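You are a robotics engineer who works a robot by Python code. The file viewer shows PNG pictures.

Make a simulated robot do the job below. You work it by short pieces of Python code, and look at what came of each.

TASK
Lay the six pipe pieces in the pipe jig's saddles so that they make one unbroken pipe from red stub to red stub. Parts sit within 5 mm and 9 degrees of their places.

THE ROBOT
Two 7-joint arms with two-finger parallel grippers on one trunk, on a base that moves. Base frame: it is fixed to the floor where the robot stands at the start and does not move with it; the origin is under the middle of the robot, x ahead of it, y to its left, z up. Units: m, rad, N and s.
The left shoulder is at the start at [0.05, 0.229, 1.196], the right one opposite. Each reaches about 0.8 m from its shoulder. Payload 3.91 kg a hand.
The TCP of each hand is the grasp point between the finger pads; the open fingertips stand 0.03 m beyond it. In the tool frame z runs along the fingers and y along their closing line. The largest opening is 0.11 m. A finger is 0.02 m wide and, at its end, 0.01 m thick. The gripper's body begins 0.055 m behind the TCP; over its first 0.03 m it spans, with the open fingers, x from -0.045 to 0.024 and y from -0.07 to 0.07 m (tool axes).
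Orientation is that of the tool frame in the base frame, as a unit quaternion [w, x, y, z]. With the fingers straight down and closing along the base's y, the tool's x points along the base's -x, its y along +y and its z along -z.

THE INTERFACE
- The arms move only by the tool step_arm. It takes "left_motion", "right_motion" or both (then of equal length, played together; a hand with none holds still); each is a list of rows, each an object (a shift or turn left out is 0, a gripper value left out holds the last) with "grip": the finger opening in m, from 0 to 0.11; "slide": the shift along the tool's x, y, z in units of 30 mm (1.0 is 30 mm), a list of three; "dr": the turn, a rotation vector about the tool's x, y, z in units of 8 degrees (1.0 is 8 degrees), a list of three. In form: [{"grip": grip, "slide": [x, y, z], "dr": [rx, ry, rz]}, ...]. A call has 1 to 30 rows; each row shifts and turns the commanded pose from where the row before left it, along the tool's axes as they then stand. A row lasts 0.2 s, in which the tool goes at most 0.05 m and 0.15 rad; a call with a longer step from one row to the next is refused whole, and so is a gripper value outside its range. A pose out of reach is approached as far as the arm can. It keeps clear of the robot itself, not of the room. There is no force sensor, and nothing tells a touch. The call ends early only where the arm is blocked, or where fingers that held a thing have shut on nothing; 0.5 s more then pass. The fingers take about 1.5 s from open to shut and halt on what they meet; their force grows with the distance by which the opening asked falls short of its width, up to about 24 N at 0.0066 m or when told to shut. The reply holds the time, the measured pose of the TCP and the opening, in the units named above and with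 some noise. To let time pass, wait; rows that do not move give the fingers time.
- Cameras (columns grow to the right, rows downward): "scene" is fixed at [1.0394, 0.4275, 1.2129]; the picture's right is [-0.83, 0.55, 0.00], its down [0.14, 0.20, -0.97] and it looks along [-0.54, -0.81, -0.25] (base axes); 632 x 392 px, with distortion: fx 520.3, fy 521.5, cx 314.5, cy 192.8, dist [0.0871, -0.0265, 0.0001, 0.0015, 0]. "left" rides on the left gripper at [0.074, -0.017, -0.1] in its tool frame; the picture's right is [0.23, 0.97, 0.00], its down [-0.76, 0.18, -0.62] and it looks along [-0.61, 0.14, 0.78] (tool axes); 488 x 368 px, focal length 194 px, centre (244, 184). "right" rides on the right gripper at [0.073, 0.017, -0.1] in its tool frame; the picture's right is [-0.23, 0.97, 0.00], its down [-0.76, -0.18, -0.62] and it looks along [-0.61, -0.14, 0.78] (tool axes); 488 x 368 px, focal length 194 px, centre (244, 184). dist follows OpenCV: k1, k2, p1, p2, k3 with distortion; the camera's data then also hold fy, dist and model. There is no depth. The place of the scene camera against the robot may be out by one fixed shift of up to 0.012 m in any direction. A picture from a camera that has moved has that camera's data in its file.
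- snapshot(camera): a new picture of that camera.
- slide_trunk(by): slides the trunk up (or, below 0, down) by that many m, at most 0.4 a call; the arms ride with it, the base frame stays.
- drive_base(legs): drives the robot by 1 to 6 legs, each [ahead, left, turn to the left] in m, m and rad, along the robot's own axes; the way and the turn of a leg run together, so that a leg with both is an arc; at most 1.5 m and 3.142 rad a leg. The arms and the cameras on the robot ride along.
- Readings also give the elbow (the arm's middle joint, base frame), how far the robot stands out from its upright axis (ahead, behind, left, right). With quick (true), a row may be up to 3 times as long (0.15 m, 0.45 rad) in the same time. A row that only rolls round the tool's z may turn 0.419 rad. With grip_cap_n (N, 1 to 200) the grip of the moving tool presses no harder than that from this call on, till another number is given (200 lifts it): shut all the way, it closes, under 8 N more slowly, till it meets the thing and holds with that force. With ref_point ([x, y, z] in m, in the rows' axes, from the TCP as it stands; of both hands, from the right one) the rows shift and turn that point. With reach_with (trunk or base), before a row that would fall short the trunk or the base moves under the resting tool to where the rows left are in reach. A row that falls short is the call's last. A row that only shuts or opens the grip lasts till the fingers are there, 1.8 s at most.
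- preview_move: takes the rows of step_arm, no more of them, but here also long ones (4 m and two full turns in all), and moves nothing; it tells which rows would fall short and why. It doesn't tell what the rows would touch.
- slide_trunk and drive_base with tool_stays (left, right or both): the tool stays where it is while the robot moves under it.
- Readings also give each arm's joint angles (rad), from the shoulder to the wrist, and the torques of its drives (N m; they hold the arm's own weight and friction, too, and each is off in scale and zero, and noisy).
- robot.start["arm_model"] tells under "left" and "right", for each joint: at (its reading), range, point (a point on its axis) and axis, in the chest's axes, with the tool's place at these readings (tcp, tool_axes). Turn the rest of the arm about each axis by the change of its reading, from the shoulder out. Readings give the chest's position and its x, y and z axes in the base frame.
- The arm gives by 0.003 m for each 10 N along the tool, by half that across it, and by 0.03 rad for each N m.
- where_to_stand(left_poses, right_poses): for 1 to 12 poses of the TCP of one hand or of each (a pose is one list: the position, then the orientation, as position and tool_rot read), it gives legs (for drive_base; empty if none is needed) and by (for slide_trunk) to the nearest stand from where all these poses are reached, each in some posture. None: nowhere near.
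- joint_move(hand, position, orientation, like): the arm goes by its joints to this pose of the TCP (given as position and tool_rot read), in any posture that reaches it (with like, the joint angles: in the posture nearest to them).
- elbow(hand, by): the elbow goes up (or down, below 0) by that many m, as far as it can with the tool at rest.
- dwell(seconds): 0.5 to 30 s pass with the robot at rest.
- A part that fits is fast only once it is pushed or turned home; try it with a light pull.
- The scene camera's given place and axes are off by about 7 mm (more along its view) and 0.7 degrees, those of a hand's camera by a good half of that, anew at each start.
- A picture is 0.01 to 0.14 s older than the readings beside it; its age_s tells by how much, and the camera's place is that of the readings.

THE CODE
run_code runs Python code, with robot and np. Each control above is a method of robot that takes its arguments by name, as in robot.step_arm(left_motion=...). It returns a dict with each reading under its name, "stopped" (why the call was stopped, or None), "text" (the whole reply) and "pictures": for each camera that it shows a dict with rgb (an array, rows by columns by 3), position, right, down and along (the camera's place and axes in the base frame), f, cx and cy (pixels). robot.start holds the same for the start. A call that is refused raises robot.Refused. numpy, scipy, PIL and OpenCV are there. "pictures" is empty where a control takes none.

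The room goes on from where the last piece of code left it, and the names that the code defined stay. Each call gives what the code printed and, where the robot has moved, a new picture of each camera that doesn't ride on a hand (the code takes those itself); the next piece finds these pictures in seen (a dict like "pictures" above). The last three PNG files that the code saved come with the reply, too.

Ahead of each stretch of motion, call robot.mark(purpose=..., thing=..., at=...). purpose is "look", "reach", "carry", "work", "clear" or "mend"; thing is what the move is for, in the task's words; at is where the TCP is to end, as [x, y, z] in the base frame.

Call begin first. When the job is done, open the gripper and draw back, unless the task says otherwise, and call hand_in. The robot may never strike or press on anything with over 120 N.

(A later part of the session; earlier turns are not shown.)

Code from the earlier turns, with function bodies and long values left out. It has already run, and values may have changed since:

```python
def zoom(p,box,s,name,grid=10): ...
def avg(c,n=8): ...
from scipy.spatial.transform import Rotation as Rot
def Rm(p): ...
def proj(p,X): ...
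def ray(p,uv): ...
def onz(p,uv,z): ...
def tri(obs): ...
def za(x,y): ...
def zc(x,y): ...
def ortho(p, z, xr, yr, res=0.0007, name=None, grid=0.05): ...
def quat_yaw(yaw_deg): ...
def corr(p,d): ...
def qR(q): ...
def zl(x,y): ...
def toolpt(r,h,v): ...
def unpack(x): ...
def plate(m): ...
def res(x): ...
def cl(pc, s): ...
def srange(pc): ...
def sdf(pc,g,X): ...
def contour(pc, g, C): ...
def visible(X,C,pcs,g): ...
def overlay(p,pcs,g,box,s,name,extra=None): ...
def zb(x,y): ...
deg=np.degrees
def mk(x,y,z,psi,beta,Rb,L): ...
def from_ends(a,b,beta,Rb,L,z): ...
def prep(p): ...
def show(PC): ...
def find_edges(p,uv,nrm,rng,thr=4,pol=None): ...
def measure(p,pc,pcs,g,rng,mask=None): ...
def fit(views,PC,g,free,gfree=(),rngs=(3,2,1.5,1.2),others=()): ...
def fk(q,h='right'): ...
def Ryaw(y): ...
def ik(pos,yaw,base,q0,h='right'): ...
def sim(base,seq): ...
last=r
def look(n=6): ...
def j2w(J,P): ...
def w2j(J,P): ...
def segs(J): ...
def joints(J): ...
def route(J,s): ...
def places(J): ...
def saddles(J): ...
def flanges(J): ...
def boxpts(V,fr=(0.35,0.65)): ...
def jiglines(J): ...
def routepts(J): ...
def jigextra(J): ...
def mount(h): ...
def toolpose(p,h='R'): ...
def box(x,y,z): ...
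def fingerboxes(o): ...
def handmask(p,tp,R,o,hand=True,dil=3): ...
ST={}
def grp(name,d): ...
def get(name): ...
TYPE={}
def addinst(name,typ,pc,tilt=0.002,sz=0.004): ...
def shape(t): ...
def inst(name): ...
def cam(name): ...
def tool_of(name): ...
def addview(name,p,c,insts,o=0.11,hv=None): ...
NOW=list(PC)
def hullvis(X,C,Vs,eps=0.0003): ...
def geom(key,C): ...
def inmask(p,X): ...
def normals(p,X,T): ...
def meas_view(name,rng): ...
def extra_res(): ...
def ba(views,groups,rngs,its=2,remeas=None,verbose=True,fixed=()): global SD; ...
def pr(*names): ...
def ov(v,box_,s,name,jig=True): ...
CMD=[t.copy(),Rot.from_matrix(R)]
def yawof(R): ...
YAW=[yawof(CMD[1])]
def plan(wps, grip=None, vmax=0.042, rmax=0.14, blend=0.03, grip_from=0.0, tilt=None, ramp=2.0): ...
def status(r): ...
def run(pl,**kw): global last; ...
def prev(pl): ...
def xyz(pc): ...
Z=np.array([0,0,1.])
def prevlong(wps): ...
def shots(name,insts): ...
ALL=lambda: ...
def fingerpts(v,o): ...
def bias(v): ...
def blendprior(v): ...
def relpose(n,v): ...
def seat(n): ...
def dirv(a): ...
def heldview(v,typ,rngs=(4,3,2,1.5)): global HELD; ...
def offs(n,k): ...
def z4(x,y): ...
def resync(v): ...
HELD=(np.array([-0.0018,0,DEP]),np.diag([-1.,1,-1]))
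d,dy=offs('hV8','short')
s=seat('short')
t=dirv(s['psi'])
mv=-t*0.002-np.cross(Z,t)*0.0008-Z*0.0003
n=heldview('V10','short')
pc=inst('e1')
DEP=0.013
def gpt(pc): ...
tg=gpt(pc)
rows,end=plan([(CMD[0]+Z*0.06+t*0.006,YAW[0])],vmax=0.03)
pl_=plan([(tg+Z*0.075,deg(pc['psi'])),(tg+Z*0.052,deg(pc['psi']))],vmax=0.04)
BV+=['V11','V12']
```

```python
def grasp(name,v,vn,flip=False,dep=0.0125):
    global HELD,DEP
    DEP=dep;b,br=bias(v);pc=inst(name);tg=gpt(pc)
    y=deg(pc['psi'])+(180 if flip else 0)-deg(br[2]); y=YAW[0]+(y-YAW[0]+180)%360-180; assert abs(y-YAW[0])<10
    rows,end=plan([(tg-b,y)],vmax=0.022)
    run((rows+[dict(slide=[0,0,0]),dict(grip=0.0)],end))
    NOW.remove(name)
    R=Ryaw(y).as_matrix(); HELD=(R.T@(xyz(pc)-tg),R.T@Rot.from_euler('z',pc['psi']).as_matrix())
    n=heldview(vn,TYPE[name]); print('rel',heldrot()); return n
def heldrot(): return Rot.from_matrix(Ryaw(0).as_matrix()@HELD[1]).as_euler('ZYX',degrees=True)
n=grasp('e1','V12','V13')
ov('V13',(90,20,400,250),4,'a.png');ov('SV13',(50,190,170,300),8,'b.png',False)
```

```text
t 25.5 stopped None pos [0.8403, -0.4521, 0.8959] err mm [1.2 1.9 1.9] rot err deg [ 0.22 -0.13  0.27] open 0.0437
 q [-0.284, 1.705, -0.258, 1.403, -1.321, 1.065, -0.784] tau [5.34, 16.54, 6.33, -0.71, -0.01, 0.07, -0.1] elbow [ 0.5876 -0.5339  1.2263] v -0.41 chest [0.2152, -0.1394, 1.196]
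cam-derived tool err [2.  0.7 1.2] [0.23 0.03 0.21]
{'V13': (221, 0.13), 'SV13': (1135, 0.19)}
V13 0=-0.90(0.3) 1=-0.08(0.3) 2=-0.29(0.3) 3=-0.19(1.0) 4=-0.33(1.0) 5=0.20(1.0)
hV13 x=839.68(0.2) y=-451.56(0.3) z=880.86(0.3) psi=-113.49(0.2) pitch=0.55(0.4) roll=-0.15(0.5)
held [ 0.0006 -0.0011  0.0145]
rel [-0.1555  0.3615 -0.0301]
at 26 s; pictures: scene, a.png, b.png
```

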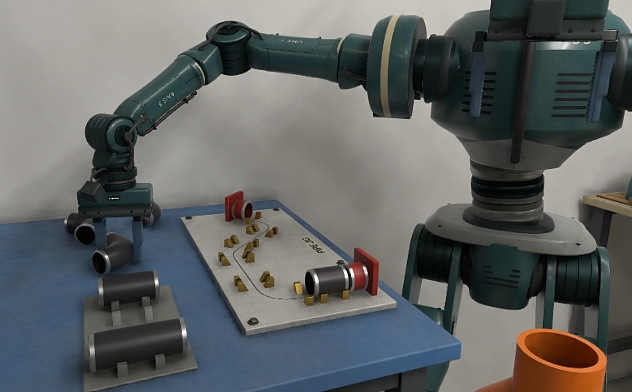

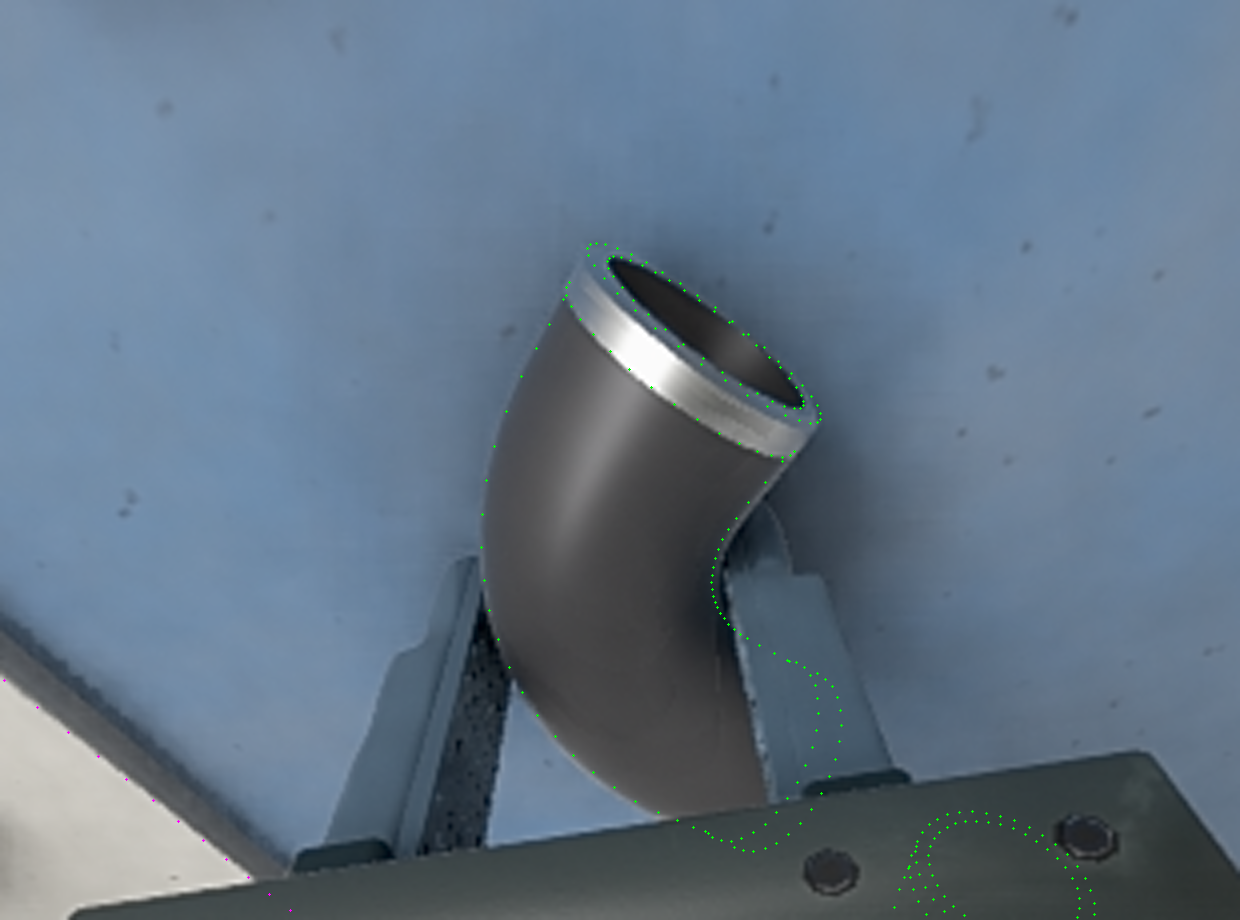

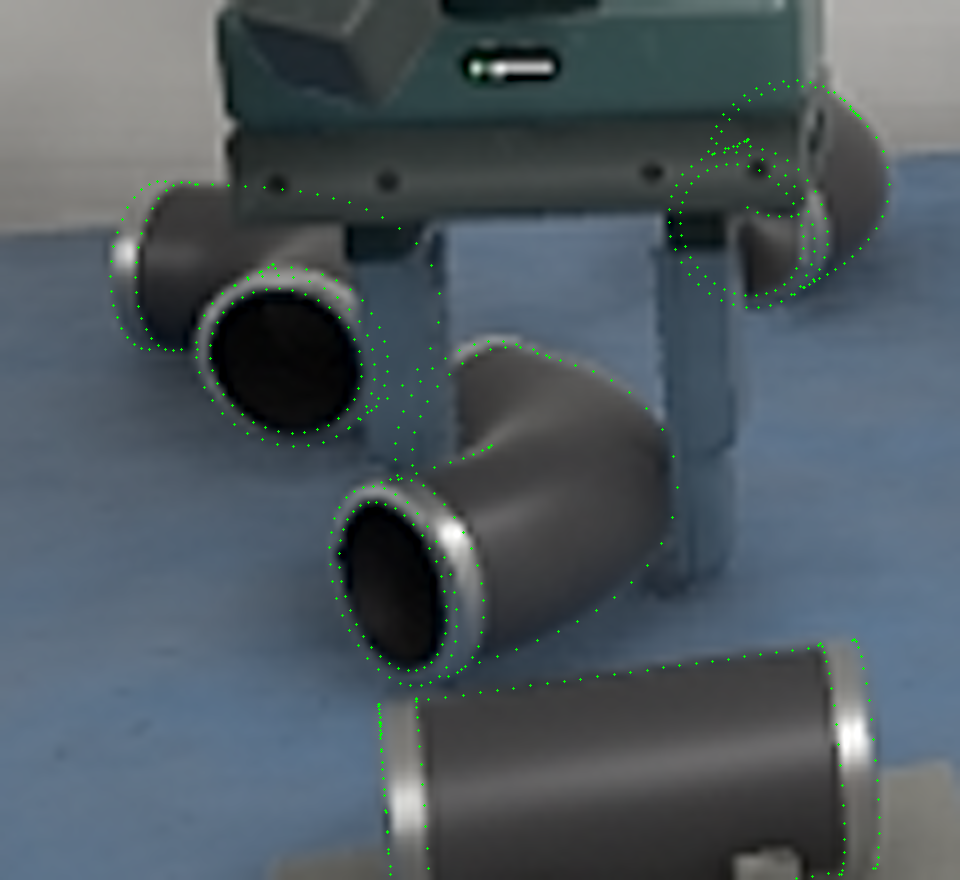

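```python
def place_pose(k,ynear):
    s=seat(k); hr=heldrot()[0]; y=deg(s['psi'])-hr; per=360 if s['beta'] else 180
    y=ynear+(y-ynear+per/2)%per-per/2
    return xyz(s)-Ryaw(y).apply(HELD[0]),y
U=dirv(ST['J','th']);Vv=np.cross(Z,U)
tg,yaw=place_pose('e1',-236);hv=tg+U*0.006+Z*0.016;print(tg,yaw)
robot.mark(purpose='carry',thing='first 90 degree elbow pipe piece',at=[float(x) for x in tg])
pl_=plan([(CMD[0]+Z*0.06,YAW[0]),(hv+Z*0.04+U*0.006,yaw),(hv,yaw)],vmax=0.025,blend=0.03,ramp=3);prev(pl_)
run(pl_)
if not last['stopped']:
    n=heldview('V14','e90'); d,dy=offs(n,'e1');print(d@U,d@Vv)
    ov('V14',(0,0,488,260),3,'a.png');ov('SV14',(210,210,390,330),7,'b.png')
```

```text
[ 0.6945 -0.1786  0.9059] -235.81410515578978
21 every row is in reach
t 30.3 stopped None pos [0.7009, -0.1786, 0.921] err mm [ 0.5  1.2 -0.9] rot err deg [0.   0.   0.12] open 0.0437
 q [-0.817, 2.363, 0.232, 2.07, -1.353, 0.71, 2.414] tau [10.4, 5.58, 4.87, -0.71, 0.07, 0.0, -0.02] elbow [ 0.6583 -0.3738  1.3355] v -0.24 chest [0.2154, -0.1395, 1.1956]
cam-derived tool err [ 1.3  1.6 -0.6] [-0.09  0.03  0.07]
{'V14': (220, 0.16), 'SV14': (901, 0.24)}
V14 0=0.37(0.2) 1=0.16(0.2) 2=0.42(0.2) 3=-0.83(1.3) 4=1.27(0.7) 5=0.13(0.7)
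hV14 x=702.39(0.1) y=-177.91(0.2) z=907.41(0.3) psi=124.18(0.2) pitch=-0.08(0.4) roll=-0.17(0.5)
held [ 0.0007 -0.0012  0.0137]
e1 off along -3.2 side -5.8 up 16.0 mm yaw 0.15 pitch -0.08 roll -0.17
0.006384632896005569 0.0018873125078218637
at 30 s; pictures: scene, a.png, b.png
```

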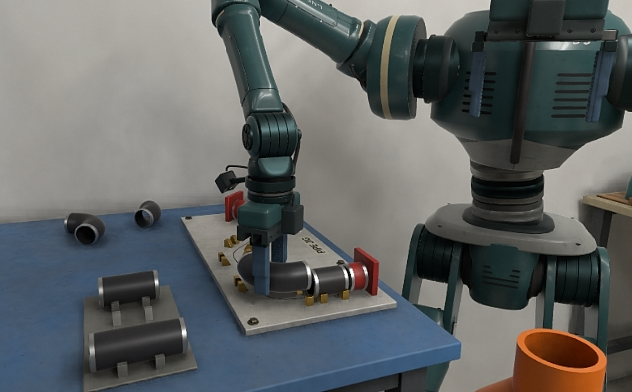

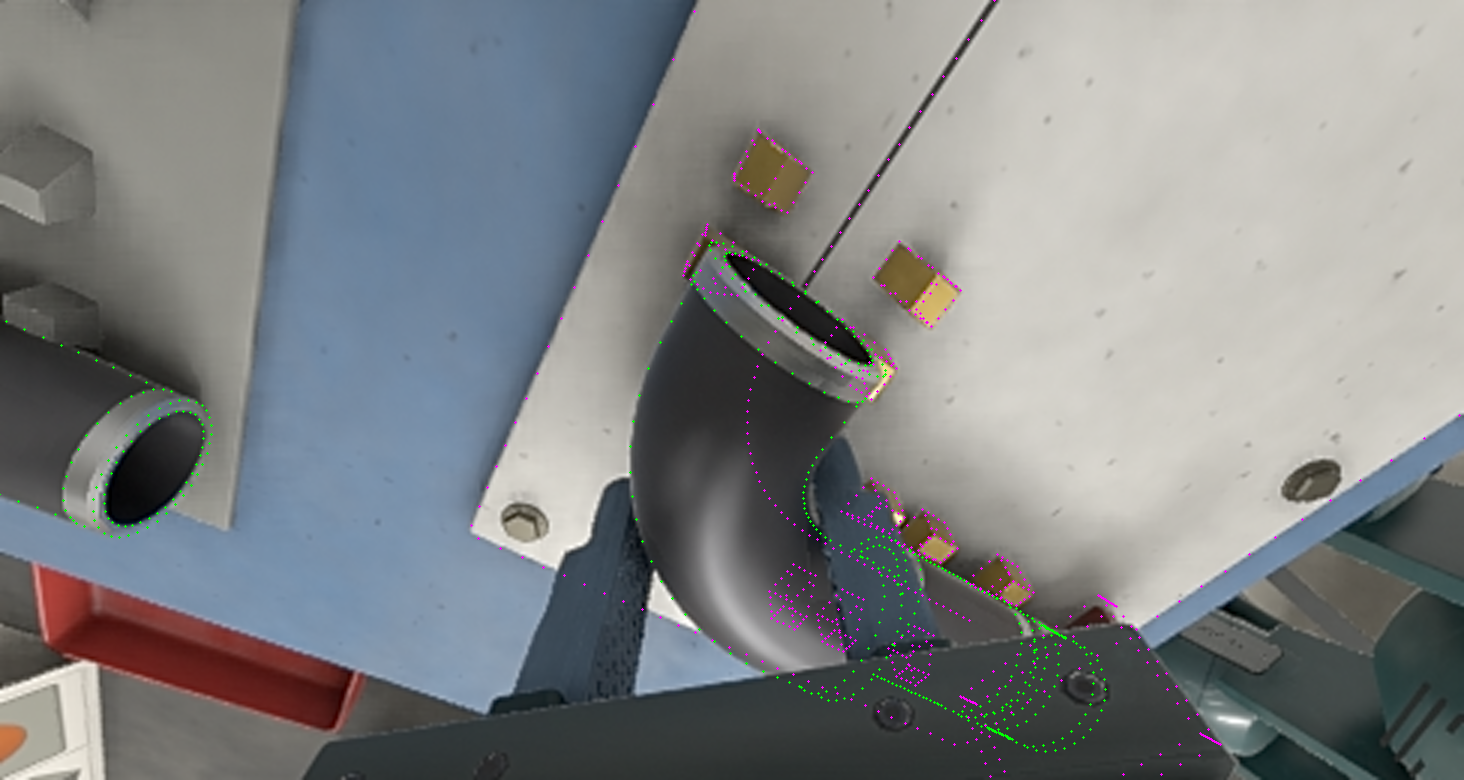

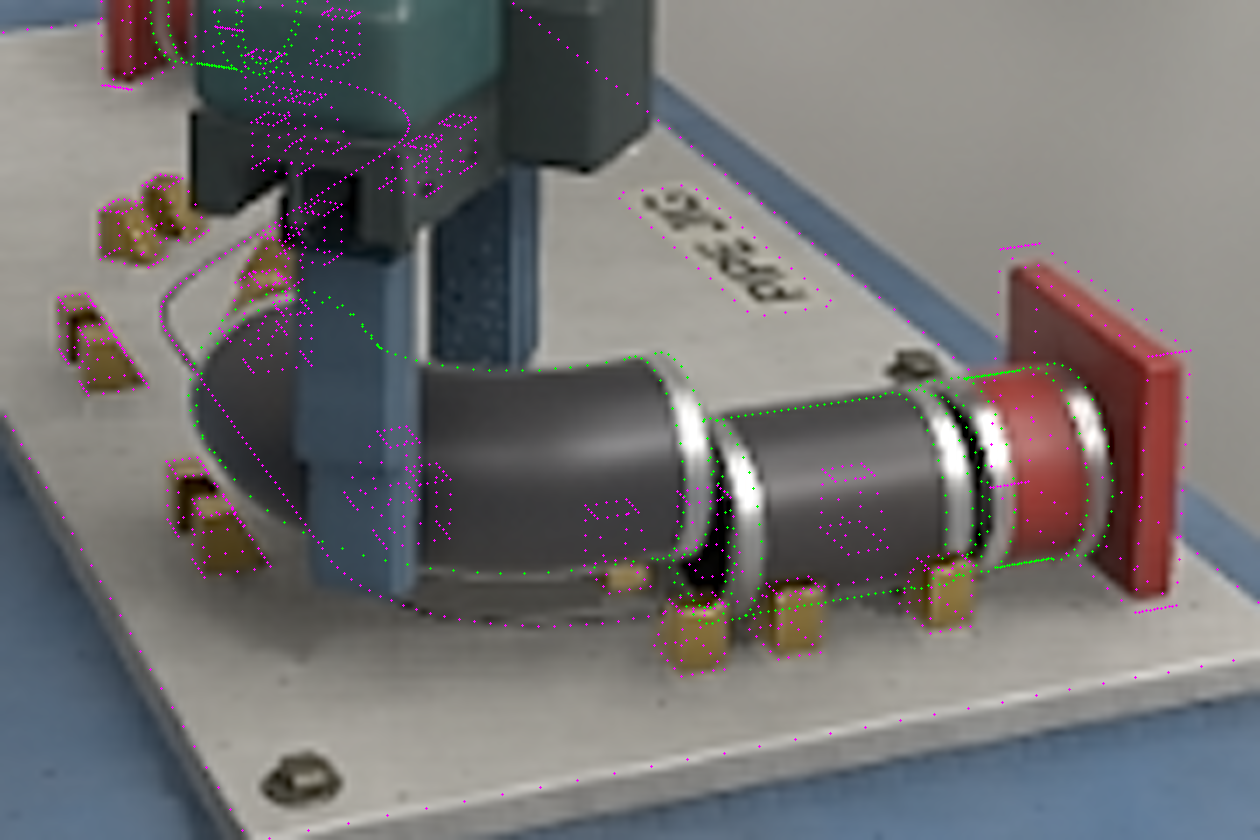

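```python
BV+=['V13','SV13','V14','SV14']
ba(BV,ALL(),(1.5,),remeas=[],its=2,verbose=False);pr('J','SH')
d,dy=offs('hV14','e1');print(d@U,d@Vv)
mv=-d-U*0.0008+Z*0.0003
p1=CMD[0]-d+U*0.0015+Z*0.003
run(plan([(p1,YAW[0]-dy),(CMD[0]+mv,YAW[0]-dy)],vmax=0.007,blend=0.002))
n=heldview('V15','e90'); d,dy=offs(n,'e1');print(d@U,d@Vv)
ov('V15',(90,20,400,250),4,'a.png');ov('SV15',(210,210,390,330),7,'b.png',False)
```

```text
J x=546.48(0.3) y=-74.04(0.3) z=870.35(0.7) th=-10.98(0.1) D=229.10(0.2) W=518.95(0.7) T=8.00(3.0) us=57.37(0.2) vs=-60.63(0.1) Ls=56.42(0.2) Ll=106.56(0.2) Lm=81.55(0.2) Le=16.44(0.2) L45=17.70(0.1) Rb=49.94(0.2) h=21.00(0.1) sa=10.79(0.0) sw=4.77(0.0) y1=13.08(0.1) y2=27.73(0.1) y3=20.86(0.1) sh=13.83(0.1) stl=15.76(0.1) sg=0.92(0.1) lu0=12.74(0.2) lu1=36.32(0.3) lv0=210.92(0.5) lv1=310.79(0.7) tu=-28.40(3.0) tv=109.00(3.0)
SH short=27.32(0.1) long=52.38(0.1) med=39.88(0.1) e90=18.62(0.3) e45=18.52(0.3) Rb=46.59(0.4)
e1 off along -3.1 side -6.0 up 15.9 mm yaw 0.11 pitch -0.07 roll -0.18
0.00645123889474171 0.0019971622878018763
t 31.5 stopped None pos [0.6945, -0.1807, 0.9086] err mm [ 1.6 -0.3  2.3] rot err deg [0.21 0.15 0.13] open 0.0437
 q [-0.869, 2.321, 0.265, 2.08, -1.438, 0.721, 2.47] tau [9.02, 4.43, 4.34, 0.51, 0.19, 0.24, -0.1] elbow [ 0.6605 -0.3815  1.3213] v -0.25 chest [0.2154, -0.1396, 1.1959]
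cam-derived tool err [ 2.  -0.8  1. ] [0.12 0.11 0.08]
{'V15': (195, 0.16), 'SV15': (879, 0.21)}
V15 0=-0.12(0.2) 1=1.00(0.2) 2=-0.59(0.2) 3=-0.72(1.3) 4=0.70(0.7) 5=-0.21(0.7)
hV15 x=695.88(0.2) y=-180.43(0.2) z=894.69(0.3) psi=124.05(0.2) pitch=-0.37(0.4) roll=-0.18(0.6)
held [ 0.0005 -0.0011  0.0138]
e1 off along -1.5 side 0.9 up 3.3 mm yaw 0.03 pitch -0.37 roll -0.18
0.00040671603549713236 -0.001725982510379493
at 32 s; pictures: scene, a.png, b.png
```

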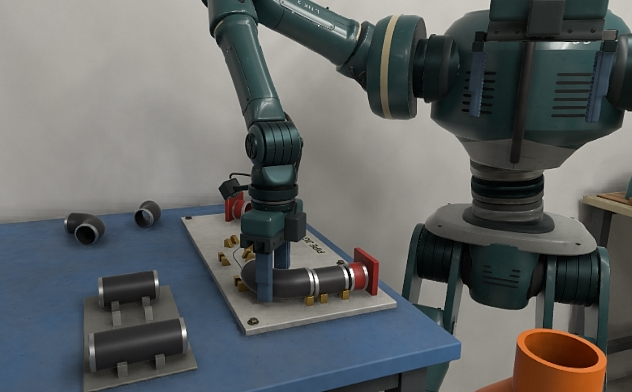

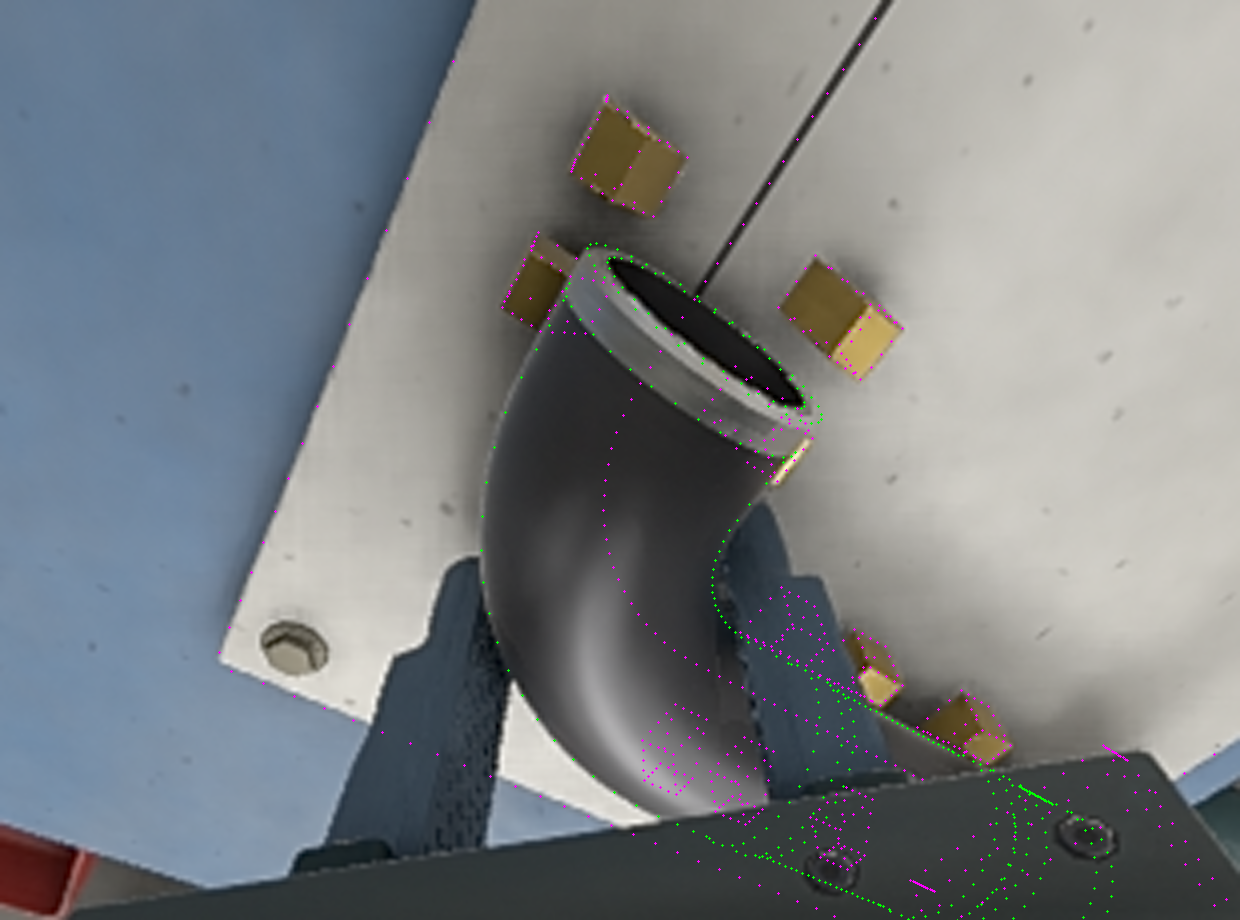

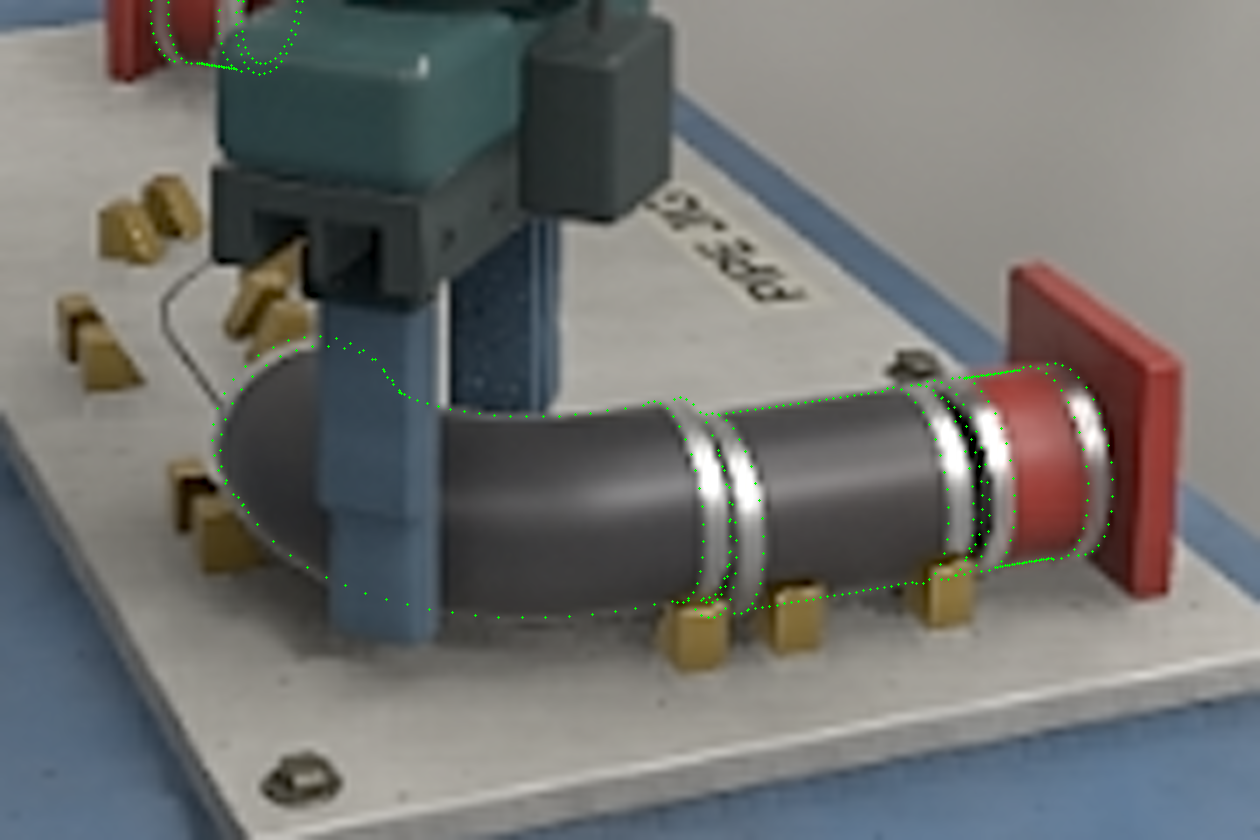

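```python
mv=-d-U*0.0008+Z*0.0002
run(plan([(CMD[0]+mv,YAW[0])],vmax=0.004))
n=heldview('V16','e90'); d,dy=offs(n,'e1');print(d@U,d@Vv)
ov('SV16',(210,210,390,330),7,'b.png',False)
pc=inst('long')
prevlong([(CMD[0]+Z*0.06,YAW[0]),(xyz(pc)+Z*0.07,-191),(xyz(pc)+Z*0.010,-191),(xyz(pc)+Z*0.07,-191),(xyz(seat('long'))+Z*0.06,-281),(xyz(seat('long'))+Z*0.01,-281),(xyz(inst('e45'))+Z*0.07,-296),(xyz(inst('e45'))+Z*0.01,-296)])
```

```text
t 32.4 stopped None pos [0.6928, -0.1785, 0.9054] err mm [ 0.7 -0.1  2.2] rot err deg [-0.26 -0.25  0.23] open 0.0437
 q [-0.883, 2.337, 0.271, 2.079, -1.45, 0.714, 2.491] tau [7.64, 3.83, 4.39, 0.57, 0.5, -0.43, 0.02] elbow [ 0.6611 -0.3741  1.3218] v -0.24 chest [0.2151, -0.1397, 1.1959]
cam-derived tool err [ 0.9 -1.4  1.3] [-0.29 -0.16  0.22]
{'V16': (189, 0.16), 'SV16': (871, 0.22)}
V16 0=-1.09(0.2) 1=1.19(0.2) 2=-0.57(0.2) 3=-0.87(1.3) 4=0.01(0.7) 5=-0.94(0.7)
hV16 x=694.92(0.2) y=-178.66(0.2) z=891.92(0.3) psi=124.27(0.2) pitch=-0.07(0.4) roll=0.02(0.6)
held [ 0.0004 -0.001   0.0138]
e1 off along 0.5 side 0.7 up 0.6 mm yaw 0.25 pitch -0.07 roll 0.02
-0.0008656103354456519 -0.00016858246432771662
8 right hand would fall short: row 3, 4 (row 3: joint 1, 2 at its end (1 is at the shoulder); short by 0.059 m and 0.0 rad; another posture of the arm reaches the last pose; with reach_with the robot looks for a place from which the rows are in reach)
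at 32 s; pictures: scene, b.png
```

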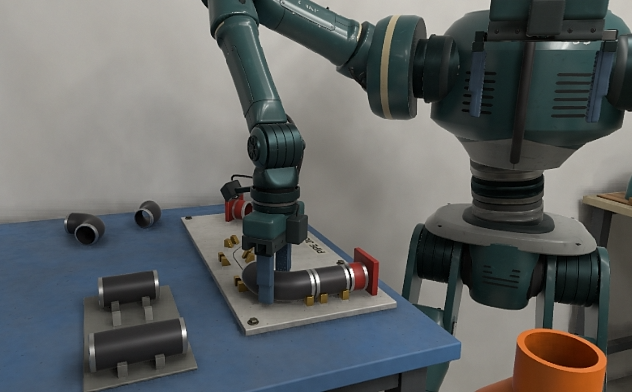

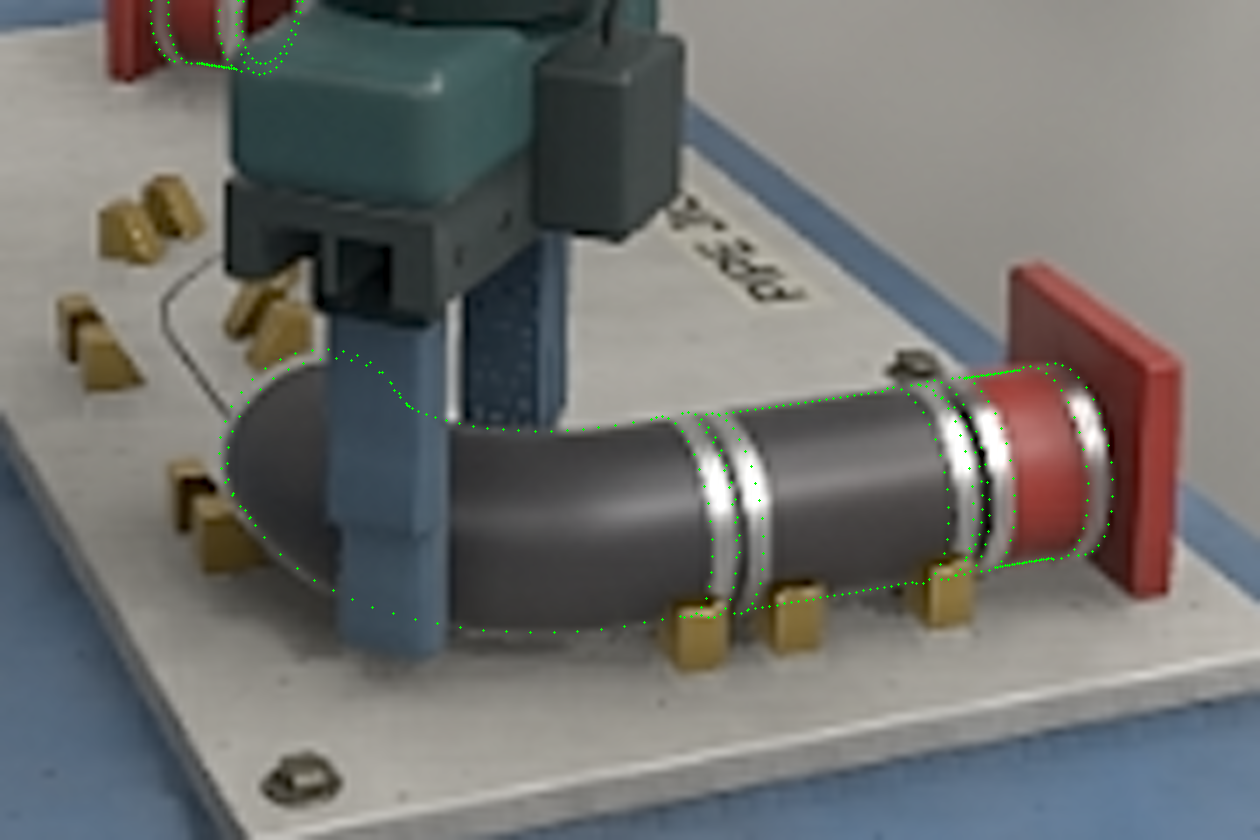

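```python
def sim2(zc,seq):
    q=np.array(last['right_joint angles']); base=(0.2152,-0.14,35.07,zc); p0=CMD[0]+Z*(zc-last['chest position'][2]);y0=YAW[0]
    for n,p,y in seq:
        for a in np.linspace(0,1,7)[1:]: q,e,pts=ik(p0+(np.array(p)-p0)*a,y0+(y-y0)*a,base,q)
        p0=np.array(p);y0=y
        print(n,q.round(2),round(e,2),'elbow',pts[3].round(2),'v %.2f'%(pts[3][:2]@[0.188,0.982]),'reach %.2f'%np.linalg.norm(pts[5]-pts[1]))
sq=[]
for n,pc,y in [('long',inst('long'),-191),('P',seat('long'),-281),('e45',inst('e45'),-296),('P',seat('e45'),-123.5),('med',inst('med'),-191),('P',seat('med'),-146),('e2',inst('e2'),-83),('P',seat('e2'),-101)]:
    sq+=[(n+'^',xyz(pc)+Z*0.065,y),(n,xyz(pc)+Z*0.012,y)]
sim2(1.126,sq)
```

```text
long^ [-1.12  2.44  0.7   1.11 -0.99  1.27  0.97] 0.0 elbow [ 0.68 -0.32  1.22] v -0.19 reach 0.54
long [-1.15  2.53  0.5   1.1  -0.81  1.09  0.9 ] 0.0 elbow [ 0.69 -0.3   1.22] v -0.16 reach 0.54
P^ [-0.16  2.57 -0.39  2.24 -0.79  0.66  2.51] 0.0 elbow [ 0.54 -0.41  1.38] v -0.30 reach 0.30
P [-0.37  2.56 -0.39  2.23 -0.87  0.46  2.59] 0.0 elbow [ 0.58 -0.38  1.36] v -0.27 reach 0.30
e45^ [ 0.35  2.21 -1.32  1.41 -0.66  0.99  1.65] 0.0 elbow [ 0.49 -0.54  1.29] v -0.44 reach 0.49
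e45 [ 0.35  2.11 -1.38  1.4  -0.68  0.88  1.65] 0.0 elbow [ 0.51 -0.55  1.26] v -0.44 reach 0.49
P^ [ 0.6   2.19 -0.88  2.28 -1.28  1.12 -0.16] 0.0 elbow [ 0.47 -0.56  1.27] v -0.46 reach 0.29
P [ 0.52  2.1  -0.98  2.28 -1.44  0.99 -0.08] 0.0 elbow [ 0.5  -0.56  1.25] v -0.46 reach 0.29
med^ [ 0.9   1.18 -0.6   1.45 -1.86  1.87  0.91] 0.0 elbow [ 0.64 -0.47  1.06] v -0.34 reach 0.48
med [ 0.78  1.18 -0.62  1.44 -1.87  1.73  0.91] 0.0 elbow [ 0.63 -0.47  1.05] v -0.34 reach 0.48
P^ [ 0.9   2.41 -1.2   2.43 -1.32  1.14  0.08] 0.0 elbow [ 0.38 -0.58  1.27] v -0.49 reach 0.25
P [ 0.85  2.31 -1.37  2.42 -1.52  0.99  0.17] 0.0 elbow [ 0.41 -0.58  1.26] v -0.49 reach 0.25
e2^ [ 0.98  1.69 -1.08  0.91 -1.46  1.54 -1.85] 0.0 elbow [ 0.56 -0.56  1.14] v -0.44 reach 0.57
e2 [ 0.92  1.66 -1.22  0.89 -1.34  1.37 -1.86] 0.0 elbow [ 0.56 -0.55  1.14] v -0.44 reach 0.57
P^ [ 1.94  2.57 -1.52  2.45 -1.58  2.01 -0.9 ] 2.15 elbow [ 0.3  -0.58  1.04] v -0.52 reach 0.25
P [ 0.49  2.57 -1.57  2.45 -1.36  0.51 -1.  ] 1.05 elbow [ 0.4  -0.52  1.35] v -0.43 reach 0.24
at 32 s; pictures: none, as the robot has not moved
```

```python
pc=inst('long');DEP=0.012;tg=gpt(pc)
robot.mark(purpose='clear',thing='first 90 degree elbow pipe piece',at=[float(x) for x in CMD[0]+Z*0.055])
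rows,end=plan([(CMD[0]+Z*0.055,YAW[0])],vmax=0.03)
run(([dict(grip=0.060)]+rows,end))
addinst('Pe1','e90',inst('hV16'),tilt=0.01);addinst('Pshort2','short',inst('Pshort'),tilt=0.01);NOW.remove('Pshort');NOW+=['Pe1','Pshort2']
shots('V17',NOW);blendprior('V17');ba(['V17','SV17'],['V17','Pshort2','Pe1'],(3,2,1.5));offs('Pshort2','short');d,_=offs('Pe1','e1');print(d@U,d@Vv)
robot.mark(purpose='reach',thing='long straight pipe piece',at=[float(x) for x in tg])
pl_=plan([(tg+Z*0.132,-190.8)],vmax=0.04);prev(pl_)
run(pl_)
if not last['stopped']:
    z0=last['chest position'][2]
    last=robot.slide_trunk(by=-0.08); CMD[0]=CMD[0]-Z*0.08; status(last); print(last['stands out'])
    shots('V18',NOW);blendprior('V18');ba(['V18'],['V18'],(4,3,2,1.5));pr('V18');print(bias('V18'))
    ov('V18',(0,0,488,260),3,'a.png')
```

```text
t 34.1 stopped None pos [0.6945, -0.1775, 0.9601] err mm [2.4 0.9 1.9] rot err deg [0.11 0.2  0.38] open 0.0595
 q [-0.7, 2.29, 0.274, 2.121, -1.314, 0.848, 2.389] tau [8.43, 6.39, 4.78, -0.75, 0.04, 0.1, -0.04] elbow [ 0.6418 -0.4013  1.3464] v -0.27 chest [0.2152, -0.1394, 1.1958]
cam-derived tool err [0.7 1.6 0.9] [0.07 0.21 0.27]
{'V17': (319, 0.16), 'SV17': (982, 0.2)}
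short off along 0.7 side 0.8 up 0.7 mm yaw 1.29 pitch -0.33 roll 0.02
e1 off along 0.6 side 0.4 up 0.7 mm yaw 0.13 pitch 0.02 roll -0.21
-0.000712881975309569 0.00010933661976269947
8 every row is in reach
t 36.2 stopped None pos [0.9021, -0.1331, 1.0277] err mm [ 1.   0.1 -1.7] rot err deg [0.01 0.11 0.25] open 0.0595
 q [-1.098, 2.456, 0.679, 1.098, -0.962, 1.272, 0.948] tau [13.69, 3.16, 4.68, -1.86, -0.14, -0.07, 0.0] elbow [ 0.6831 -0.3227  1.2942] v -0.19 chest [0.2152, -0.1397, 1.1953]
t 37.7 stopped None pos [0.9027, -0.1337, 0.949] err mm [ 1.6 -0.5 -0.4] rot err deg [ 0.11 -0.01  0.13] open 0.0595
 q [-1.093, 2.452, 0.679, 1.103, -0.965, 1.272, 0.953] tau [12.86, 4.27, 4.84, -2.03, -0.11, -0.07, -0.07] elbow [ 0.6816 -0.3228  1.2152] v -0.19 chest [0.2155, -0.1409, 1.1162]
[0.626, 0.295, 0.358, 0.488]
cam-derived tool err [ 0.3 -0.1  0.4] [-0.07 -0.11 -0.01]
{'V18': (359, 0.18)}
V18 0=-0.94(0.2) 1=-0.38(0.2) 2=0.78(0.2) 3=-1.13(0.9) 4=-0.26(0.8) 5=-2.24(0.5)
(array([ 0.0004,  0.0009, -0.0004]), array([ 0.0007, -0.0015,  0.0014]))
at 38 s; pictures: scene, a.png
```

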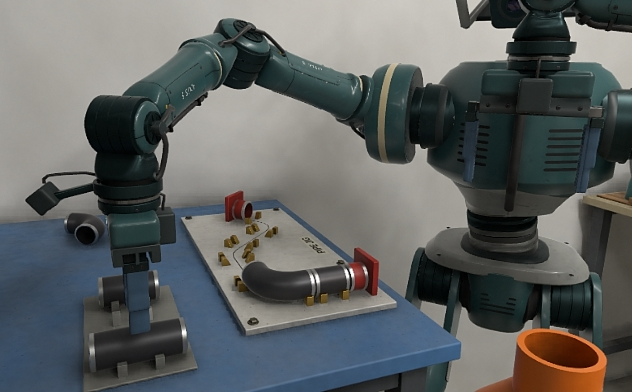

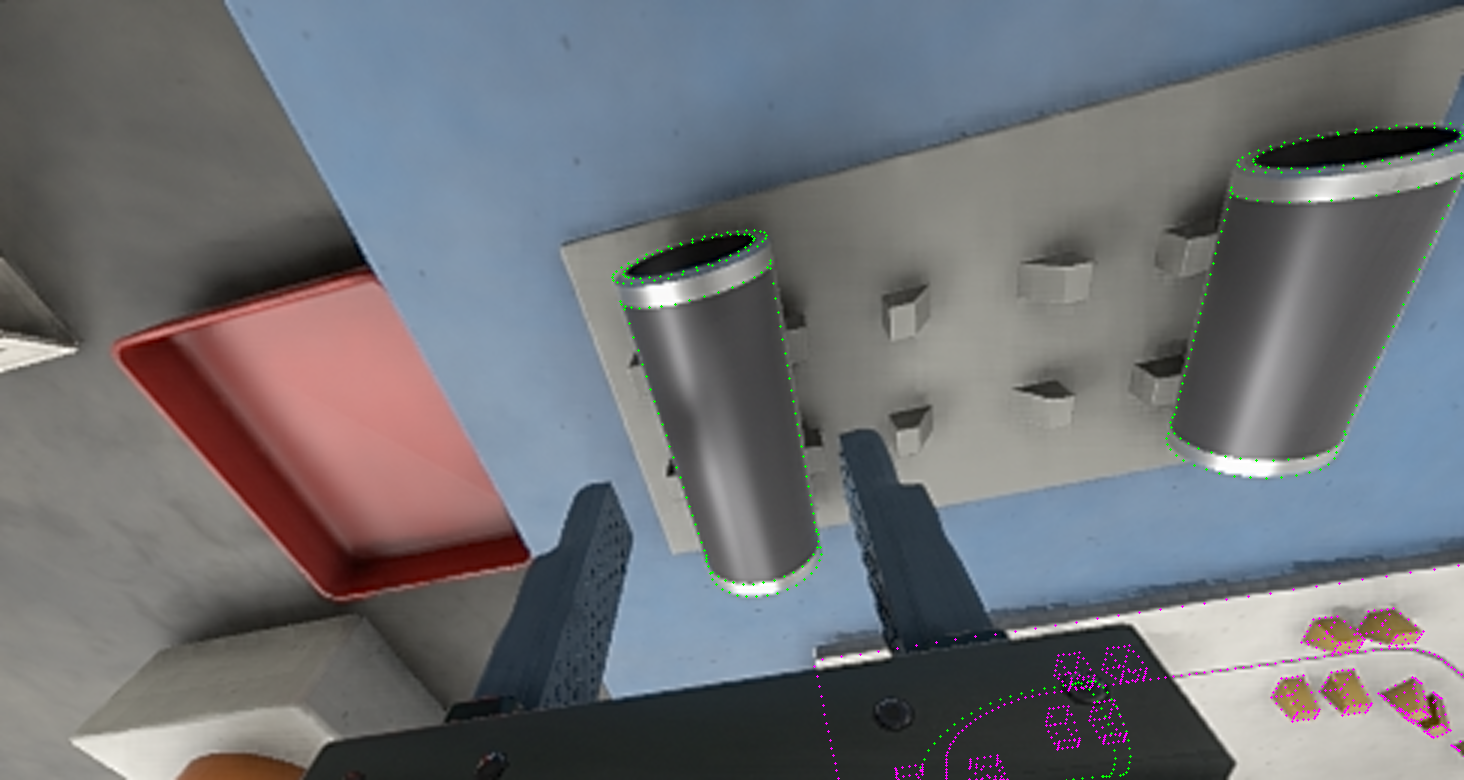

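```python
BV+=['V17','V18'];ba(BV,ALL(),(1.5,),remeas=[],its=2,verbose=False);pr('R','long','med')
prev(plan([(gpt(inst('long')),YAW[0])],vmax=0.022))
n=grasp('long','V18','V19',flip=True,dep=0.012)
ov('V19',(90,20,400,250),4,'a.png');ov('SV19',(70,280,210,392),7,'b.png',False)
for yy in(-281,-101):
    prevlong([(CMD[0]+Z*0.06,YAW[0]),(xyz(seat('long'))+Z*0.06,yy),(xyz(seat('long'))+Z*0.01,yy),(xyz(seat('long'))+Z*0.06,yy),(xyz(inst('e45'))+Z*0.07,-296),(xyz(inst('e45'))+Z*0.01,-296)])
```

```text
R 0=0.74(0.2) 1=-3.52(0.4) 2=-9.69(0.6) 3=7.42(0.8) 4=-1.11(0.7) 5=-1.23(0.8) f=-0.16(0.2) cx=-0.74(0.1) cy=-0.46(0.2)
long x=901.18(0.3) y=-133.38(0.2) z=885.37(0.6) psi=-10.78(0.1) pitch=-0.05(0.1) roll=-0.00(0.1)
med x=870.58(0.2) y=-290.49(0.2) z=885.04(0.6) psi=-11.01(0.1) pitch=0.03(0.1) roll=0.00(0.1)
4 every row is in reach
t 40.1 stopped None pos [0.9024, -0.1335, 0.8961] err mm [ 1.7  0.5 -1.6] rot err deg [ 0.11 -0.01  0.18] open 0.0416
 q [-1.159, 2.491, 0.574, 1.101, -0.888, 1.131, 0.923] tau [13.05, 3.47, 4.65, -2.46, 0.1, 0.27, -0.16] elbow [ 0.6866 -0.3078  1.201 ] v -0.17 chest [0.2157, -0.1408, 1.1167]
cam-derived tool err [ 2.  -1.  -0.5] [-0.09 -0.22  0.22]
{'V19': (186, 0.22), 'SV19': (892, 0.18)}
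V19 0=-0.77(0.3) 1=0.10(0.2) 2=0.79(0.3) 3=0.22(1.0) 4=-0.69(1.0) 5=0.30(1.0)
hV19 x=901.11(0.1) y=-133.58(0.3) z=885.47(0.2) psi=-10.86(0.2) pitch=0.03(0.2) roll=-0.05(1.1)
held [-0.0015 -0.0001  0.0111]
rel [179.8156   0.2807  -0.0177]
6 every row is in reach
7 every row is in reach
at 40 s; pictures: scene, a.png, b.png
```

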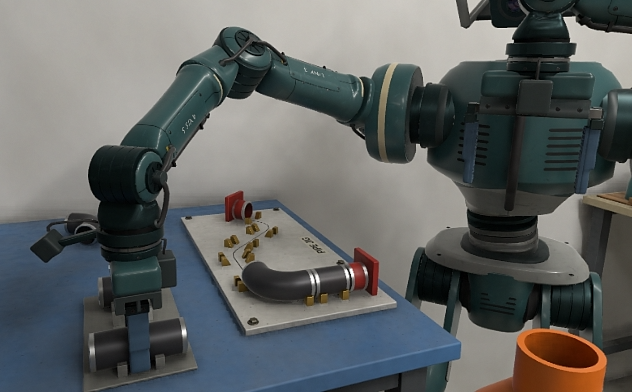

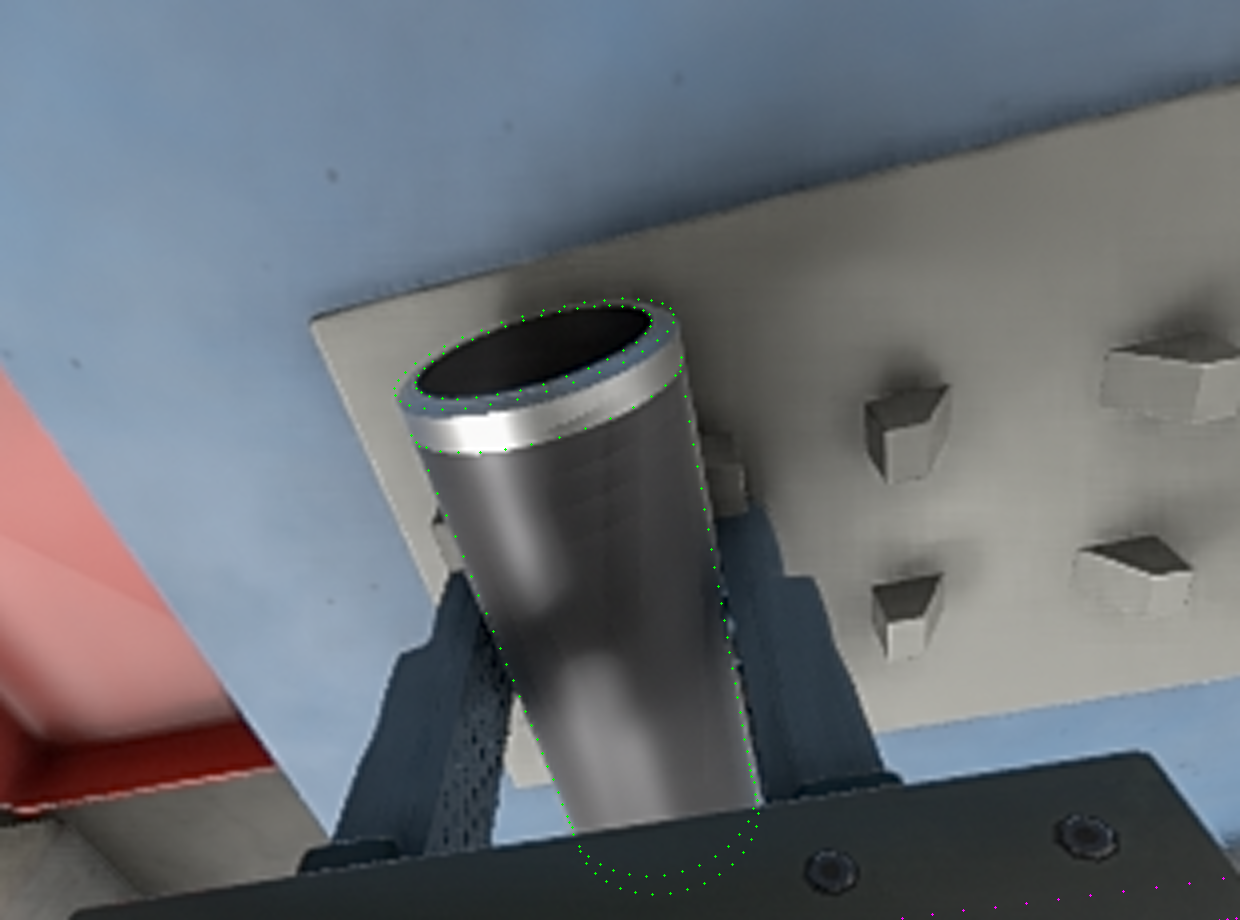

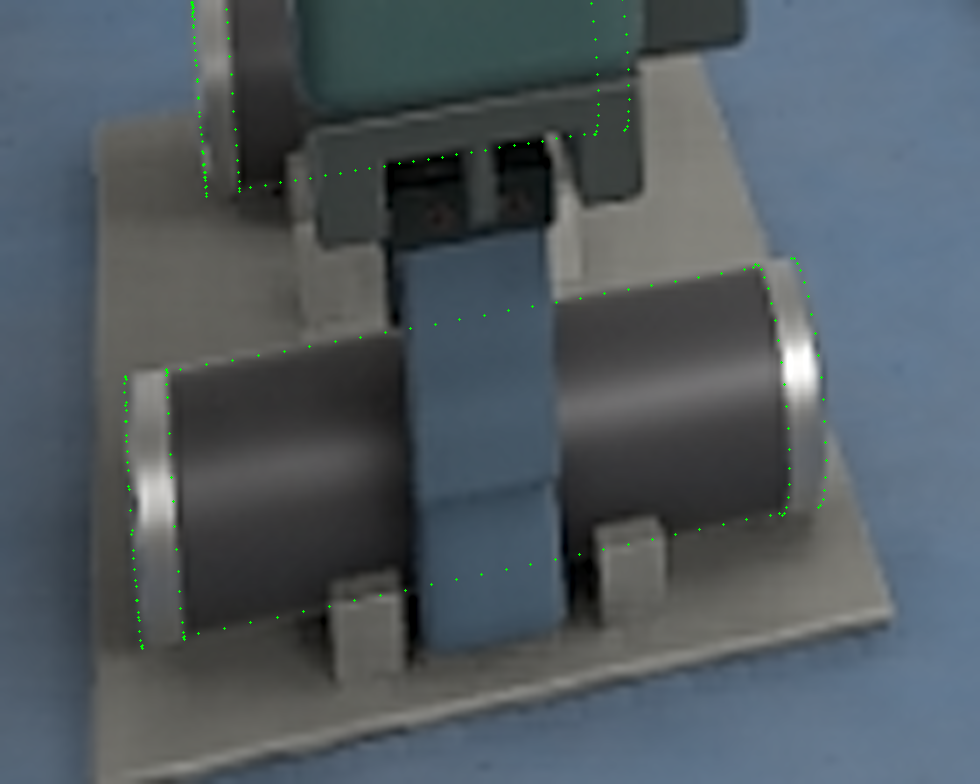

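```python
U=dirv(ST['J','th']);Vv=np.cross(Z,U)
tg,yaw=place_pose('long',-281);hv=tg-Vv*0.006+Z*0.016;print(tg,yaw)
robot.mark(purpose='carry',thing='long straight pipe piece',at=[float(x) for x in tg])
pl_=plan([(CMD[0]+Z*0.06,YAW[0]),(hv+Z*0.04-Vv*0.006,yaw),(hv,yaw)],vmax=0.025,blend=0.03,ramp=3);prev(pl_)
run(pl_)
if not last['stopped']:
    n=heldview('V20','long'); d,dy=offs(n,'long');print(d@U,d@Vv)
    ov('V20',(0,0,488,260),3,'a.png');ov('SV20',(190,200,370,320),7,'b.png',False)
```

```text
[ 0.6886 -0.2869  0.9024] -280.820832030179
17 every row is in reach
t 43.9 stopped None pos [0.6875, -0.2927, 0.9172] err mm [ 0.1  0.1 -1.2] rot err deg [0.34 0.13 0.27] open 0.0416
 q [-0.12, 2.313, -0.38, 2.246, -1.143, 0.764, 2.751] tau [5.97, 10.15, 4.49, -1.49, -0.05, 0.0, -0.05] elbow [ 0.5571 -0.4651  1.3177] v -0.35 chest [0.2156, -0.1397, 1.115]
cam-derived tool err [-0.8 -1.4 -2.1] [0.27 0.2  0.24]
{'V20': (259, 0.26), 'SV20': (813, 0.22)}
V20 0=-1.08(0.1) 1=1.70(0.2) 2=-0.07(0.1) 3=0.44(1.2) 4=2.25(0.6) 5=-0.97(0.7)
hV20 x=688.10(0.2) y=-291.86(0.2) z=906.58(0.3) psi=-100.52(0.1) pitch=0.65(0.2) roll=-0.27(1.1)
held [-0.0015  0.      0.0108]
long off along 6.5 side 0.4 up 15.3 mm yaw 0.49 pitch 0.65 roll -0.27
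0.00036535043114352606 -0.006462250982171901
at 44 s; pictures: scene, a.png, b.png
```

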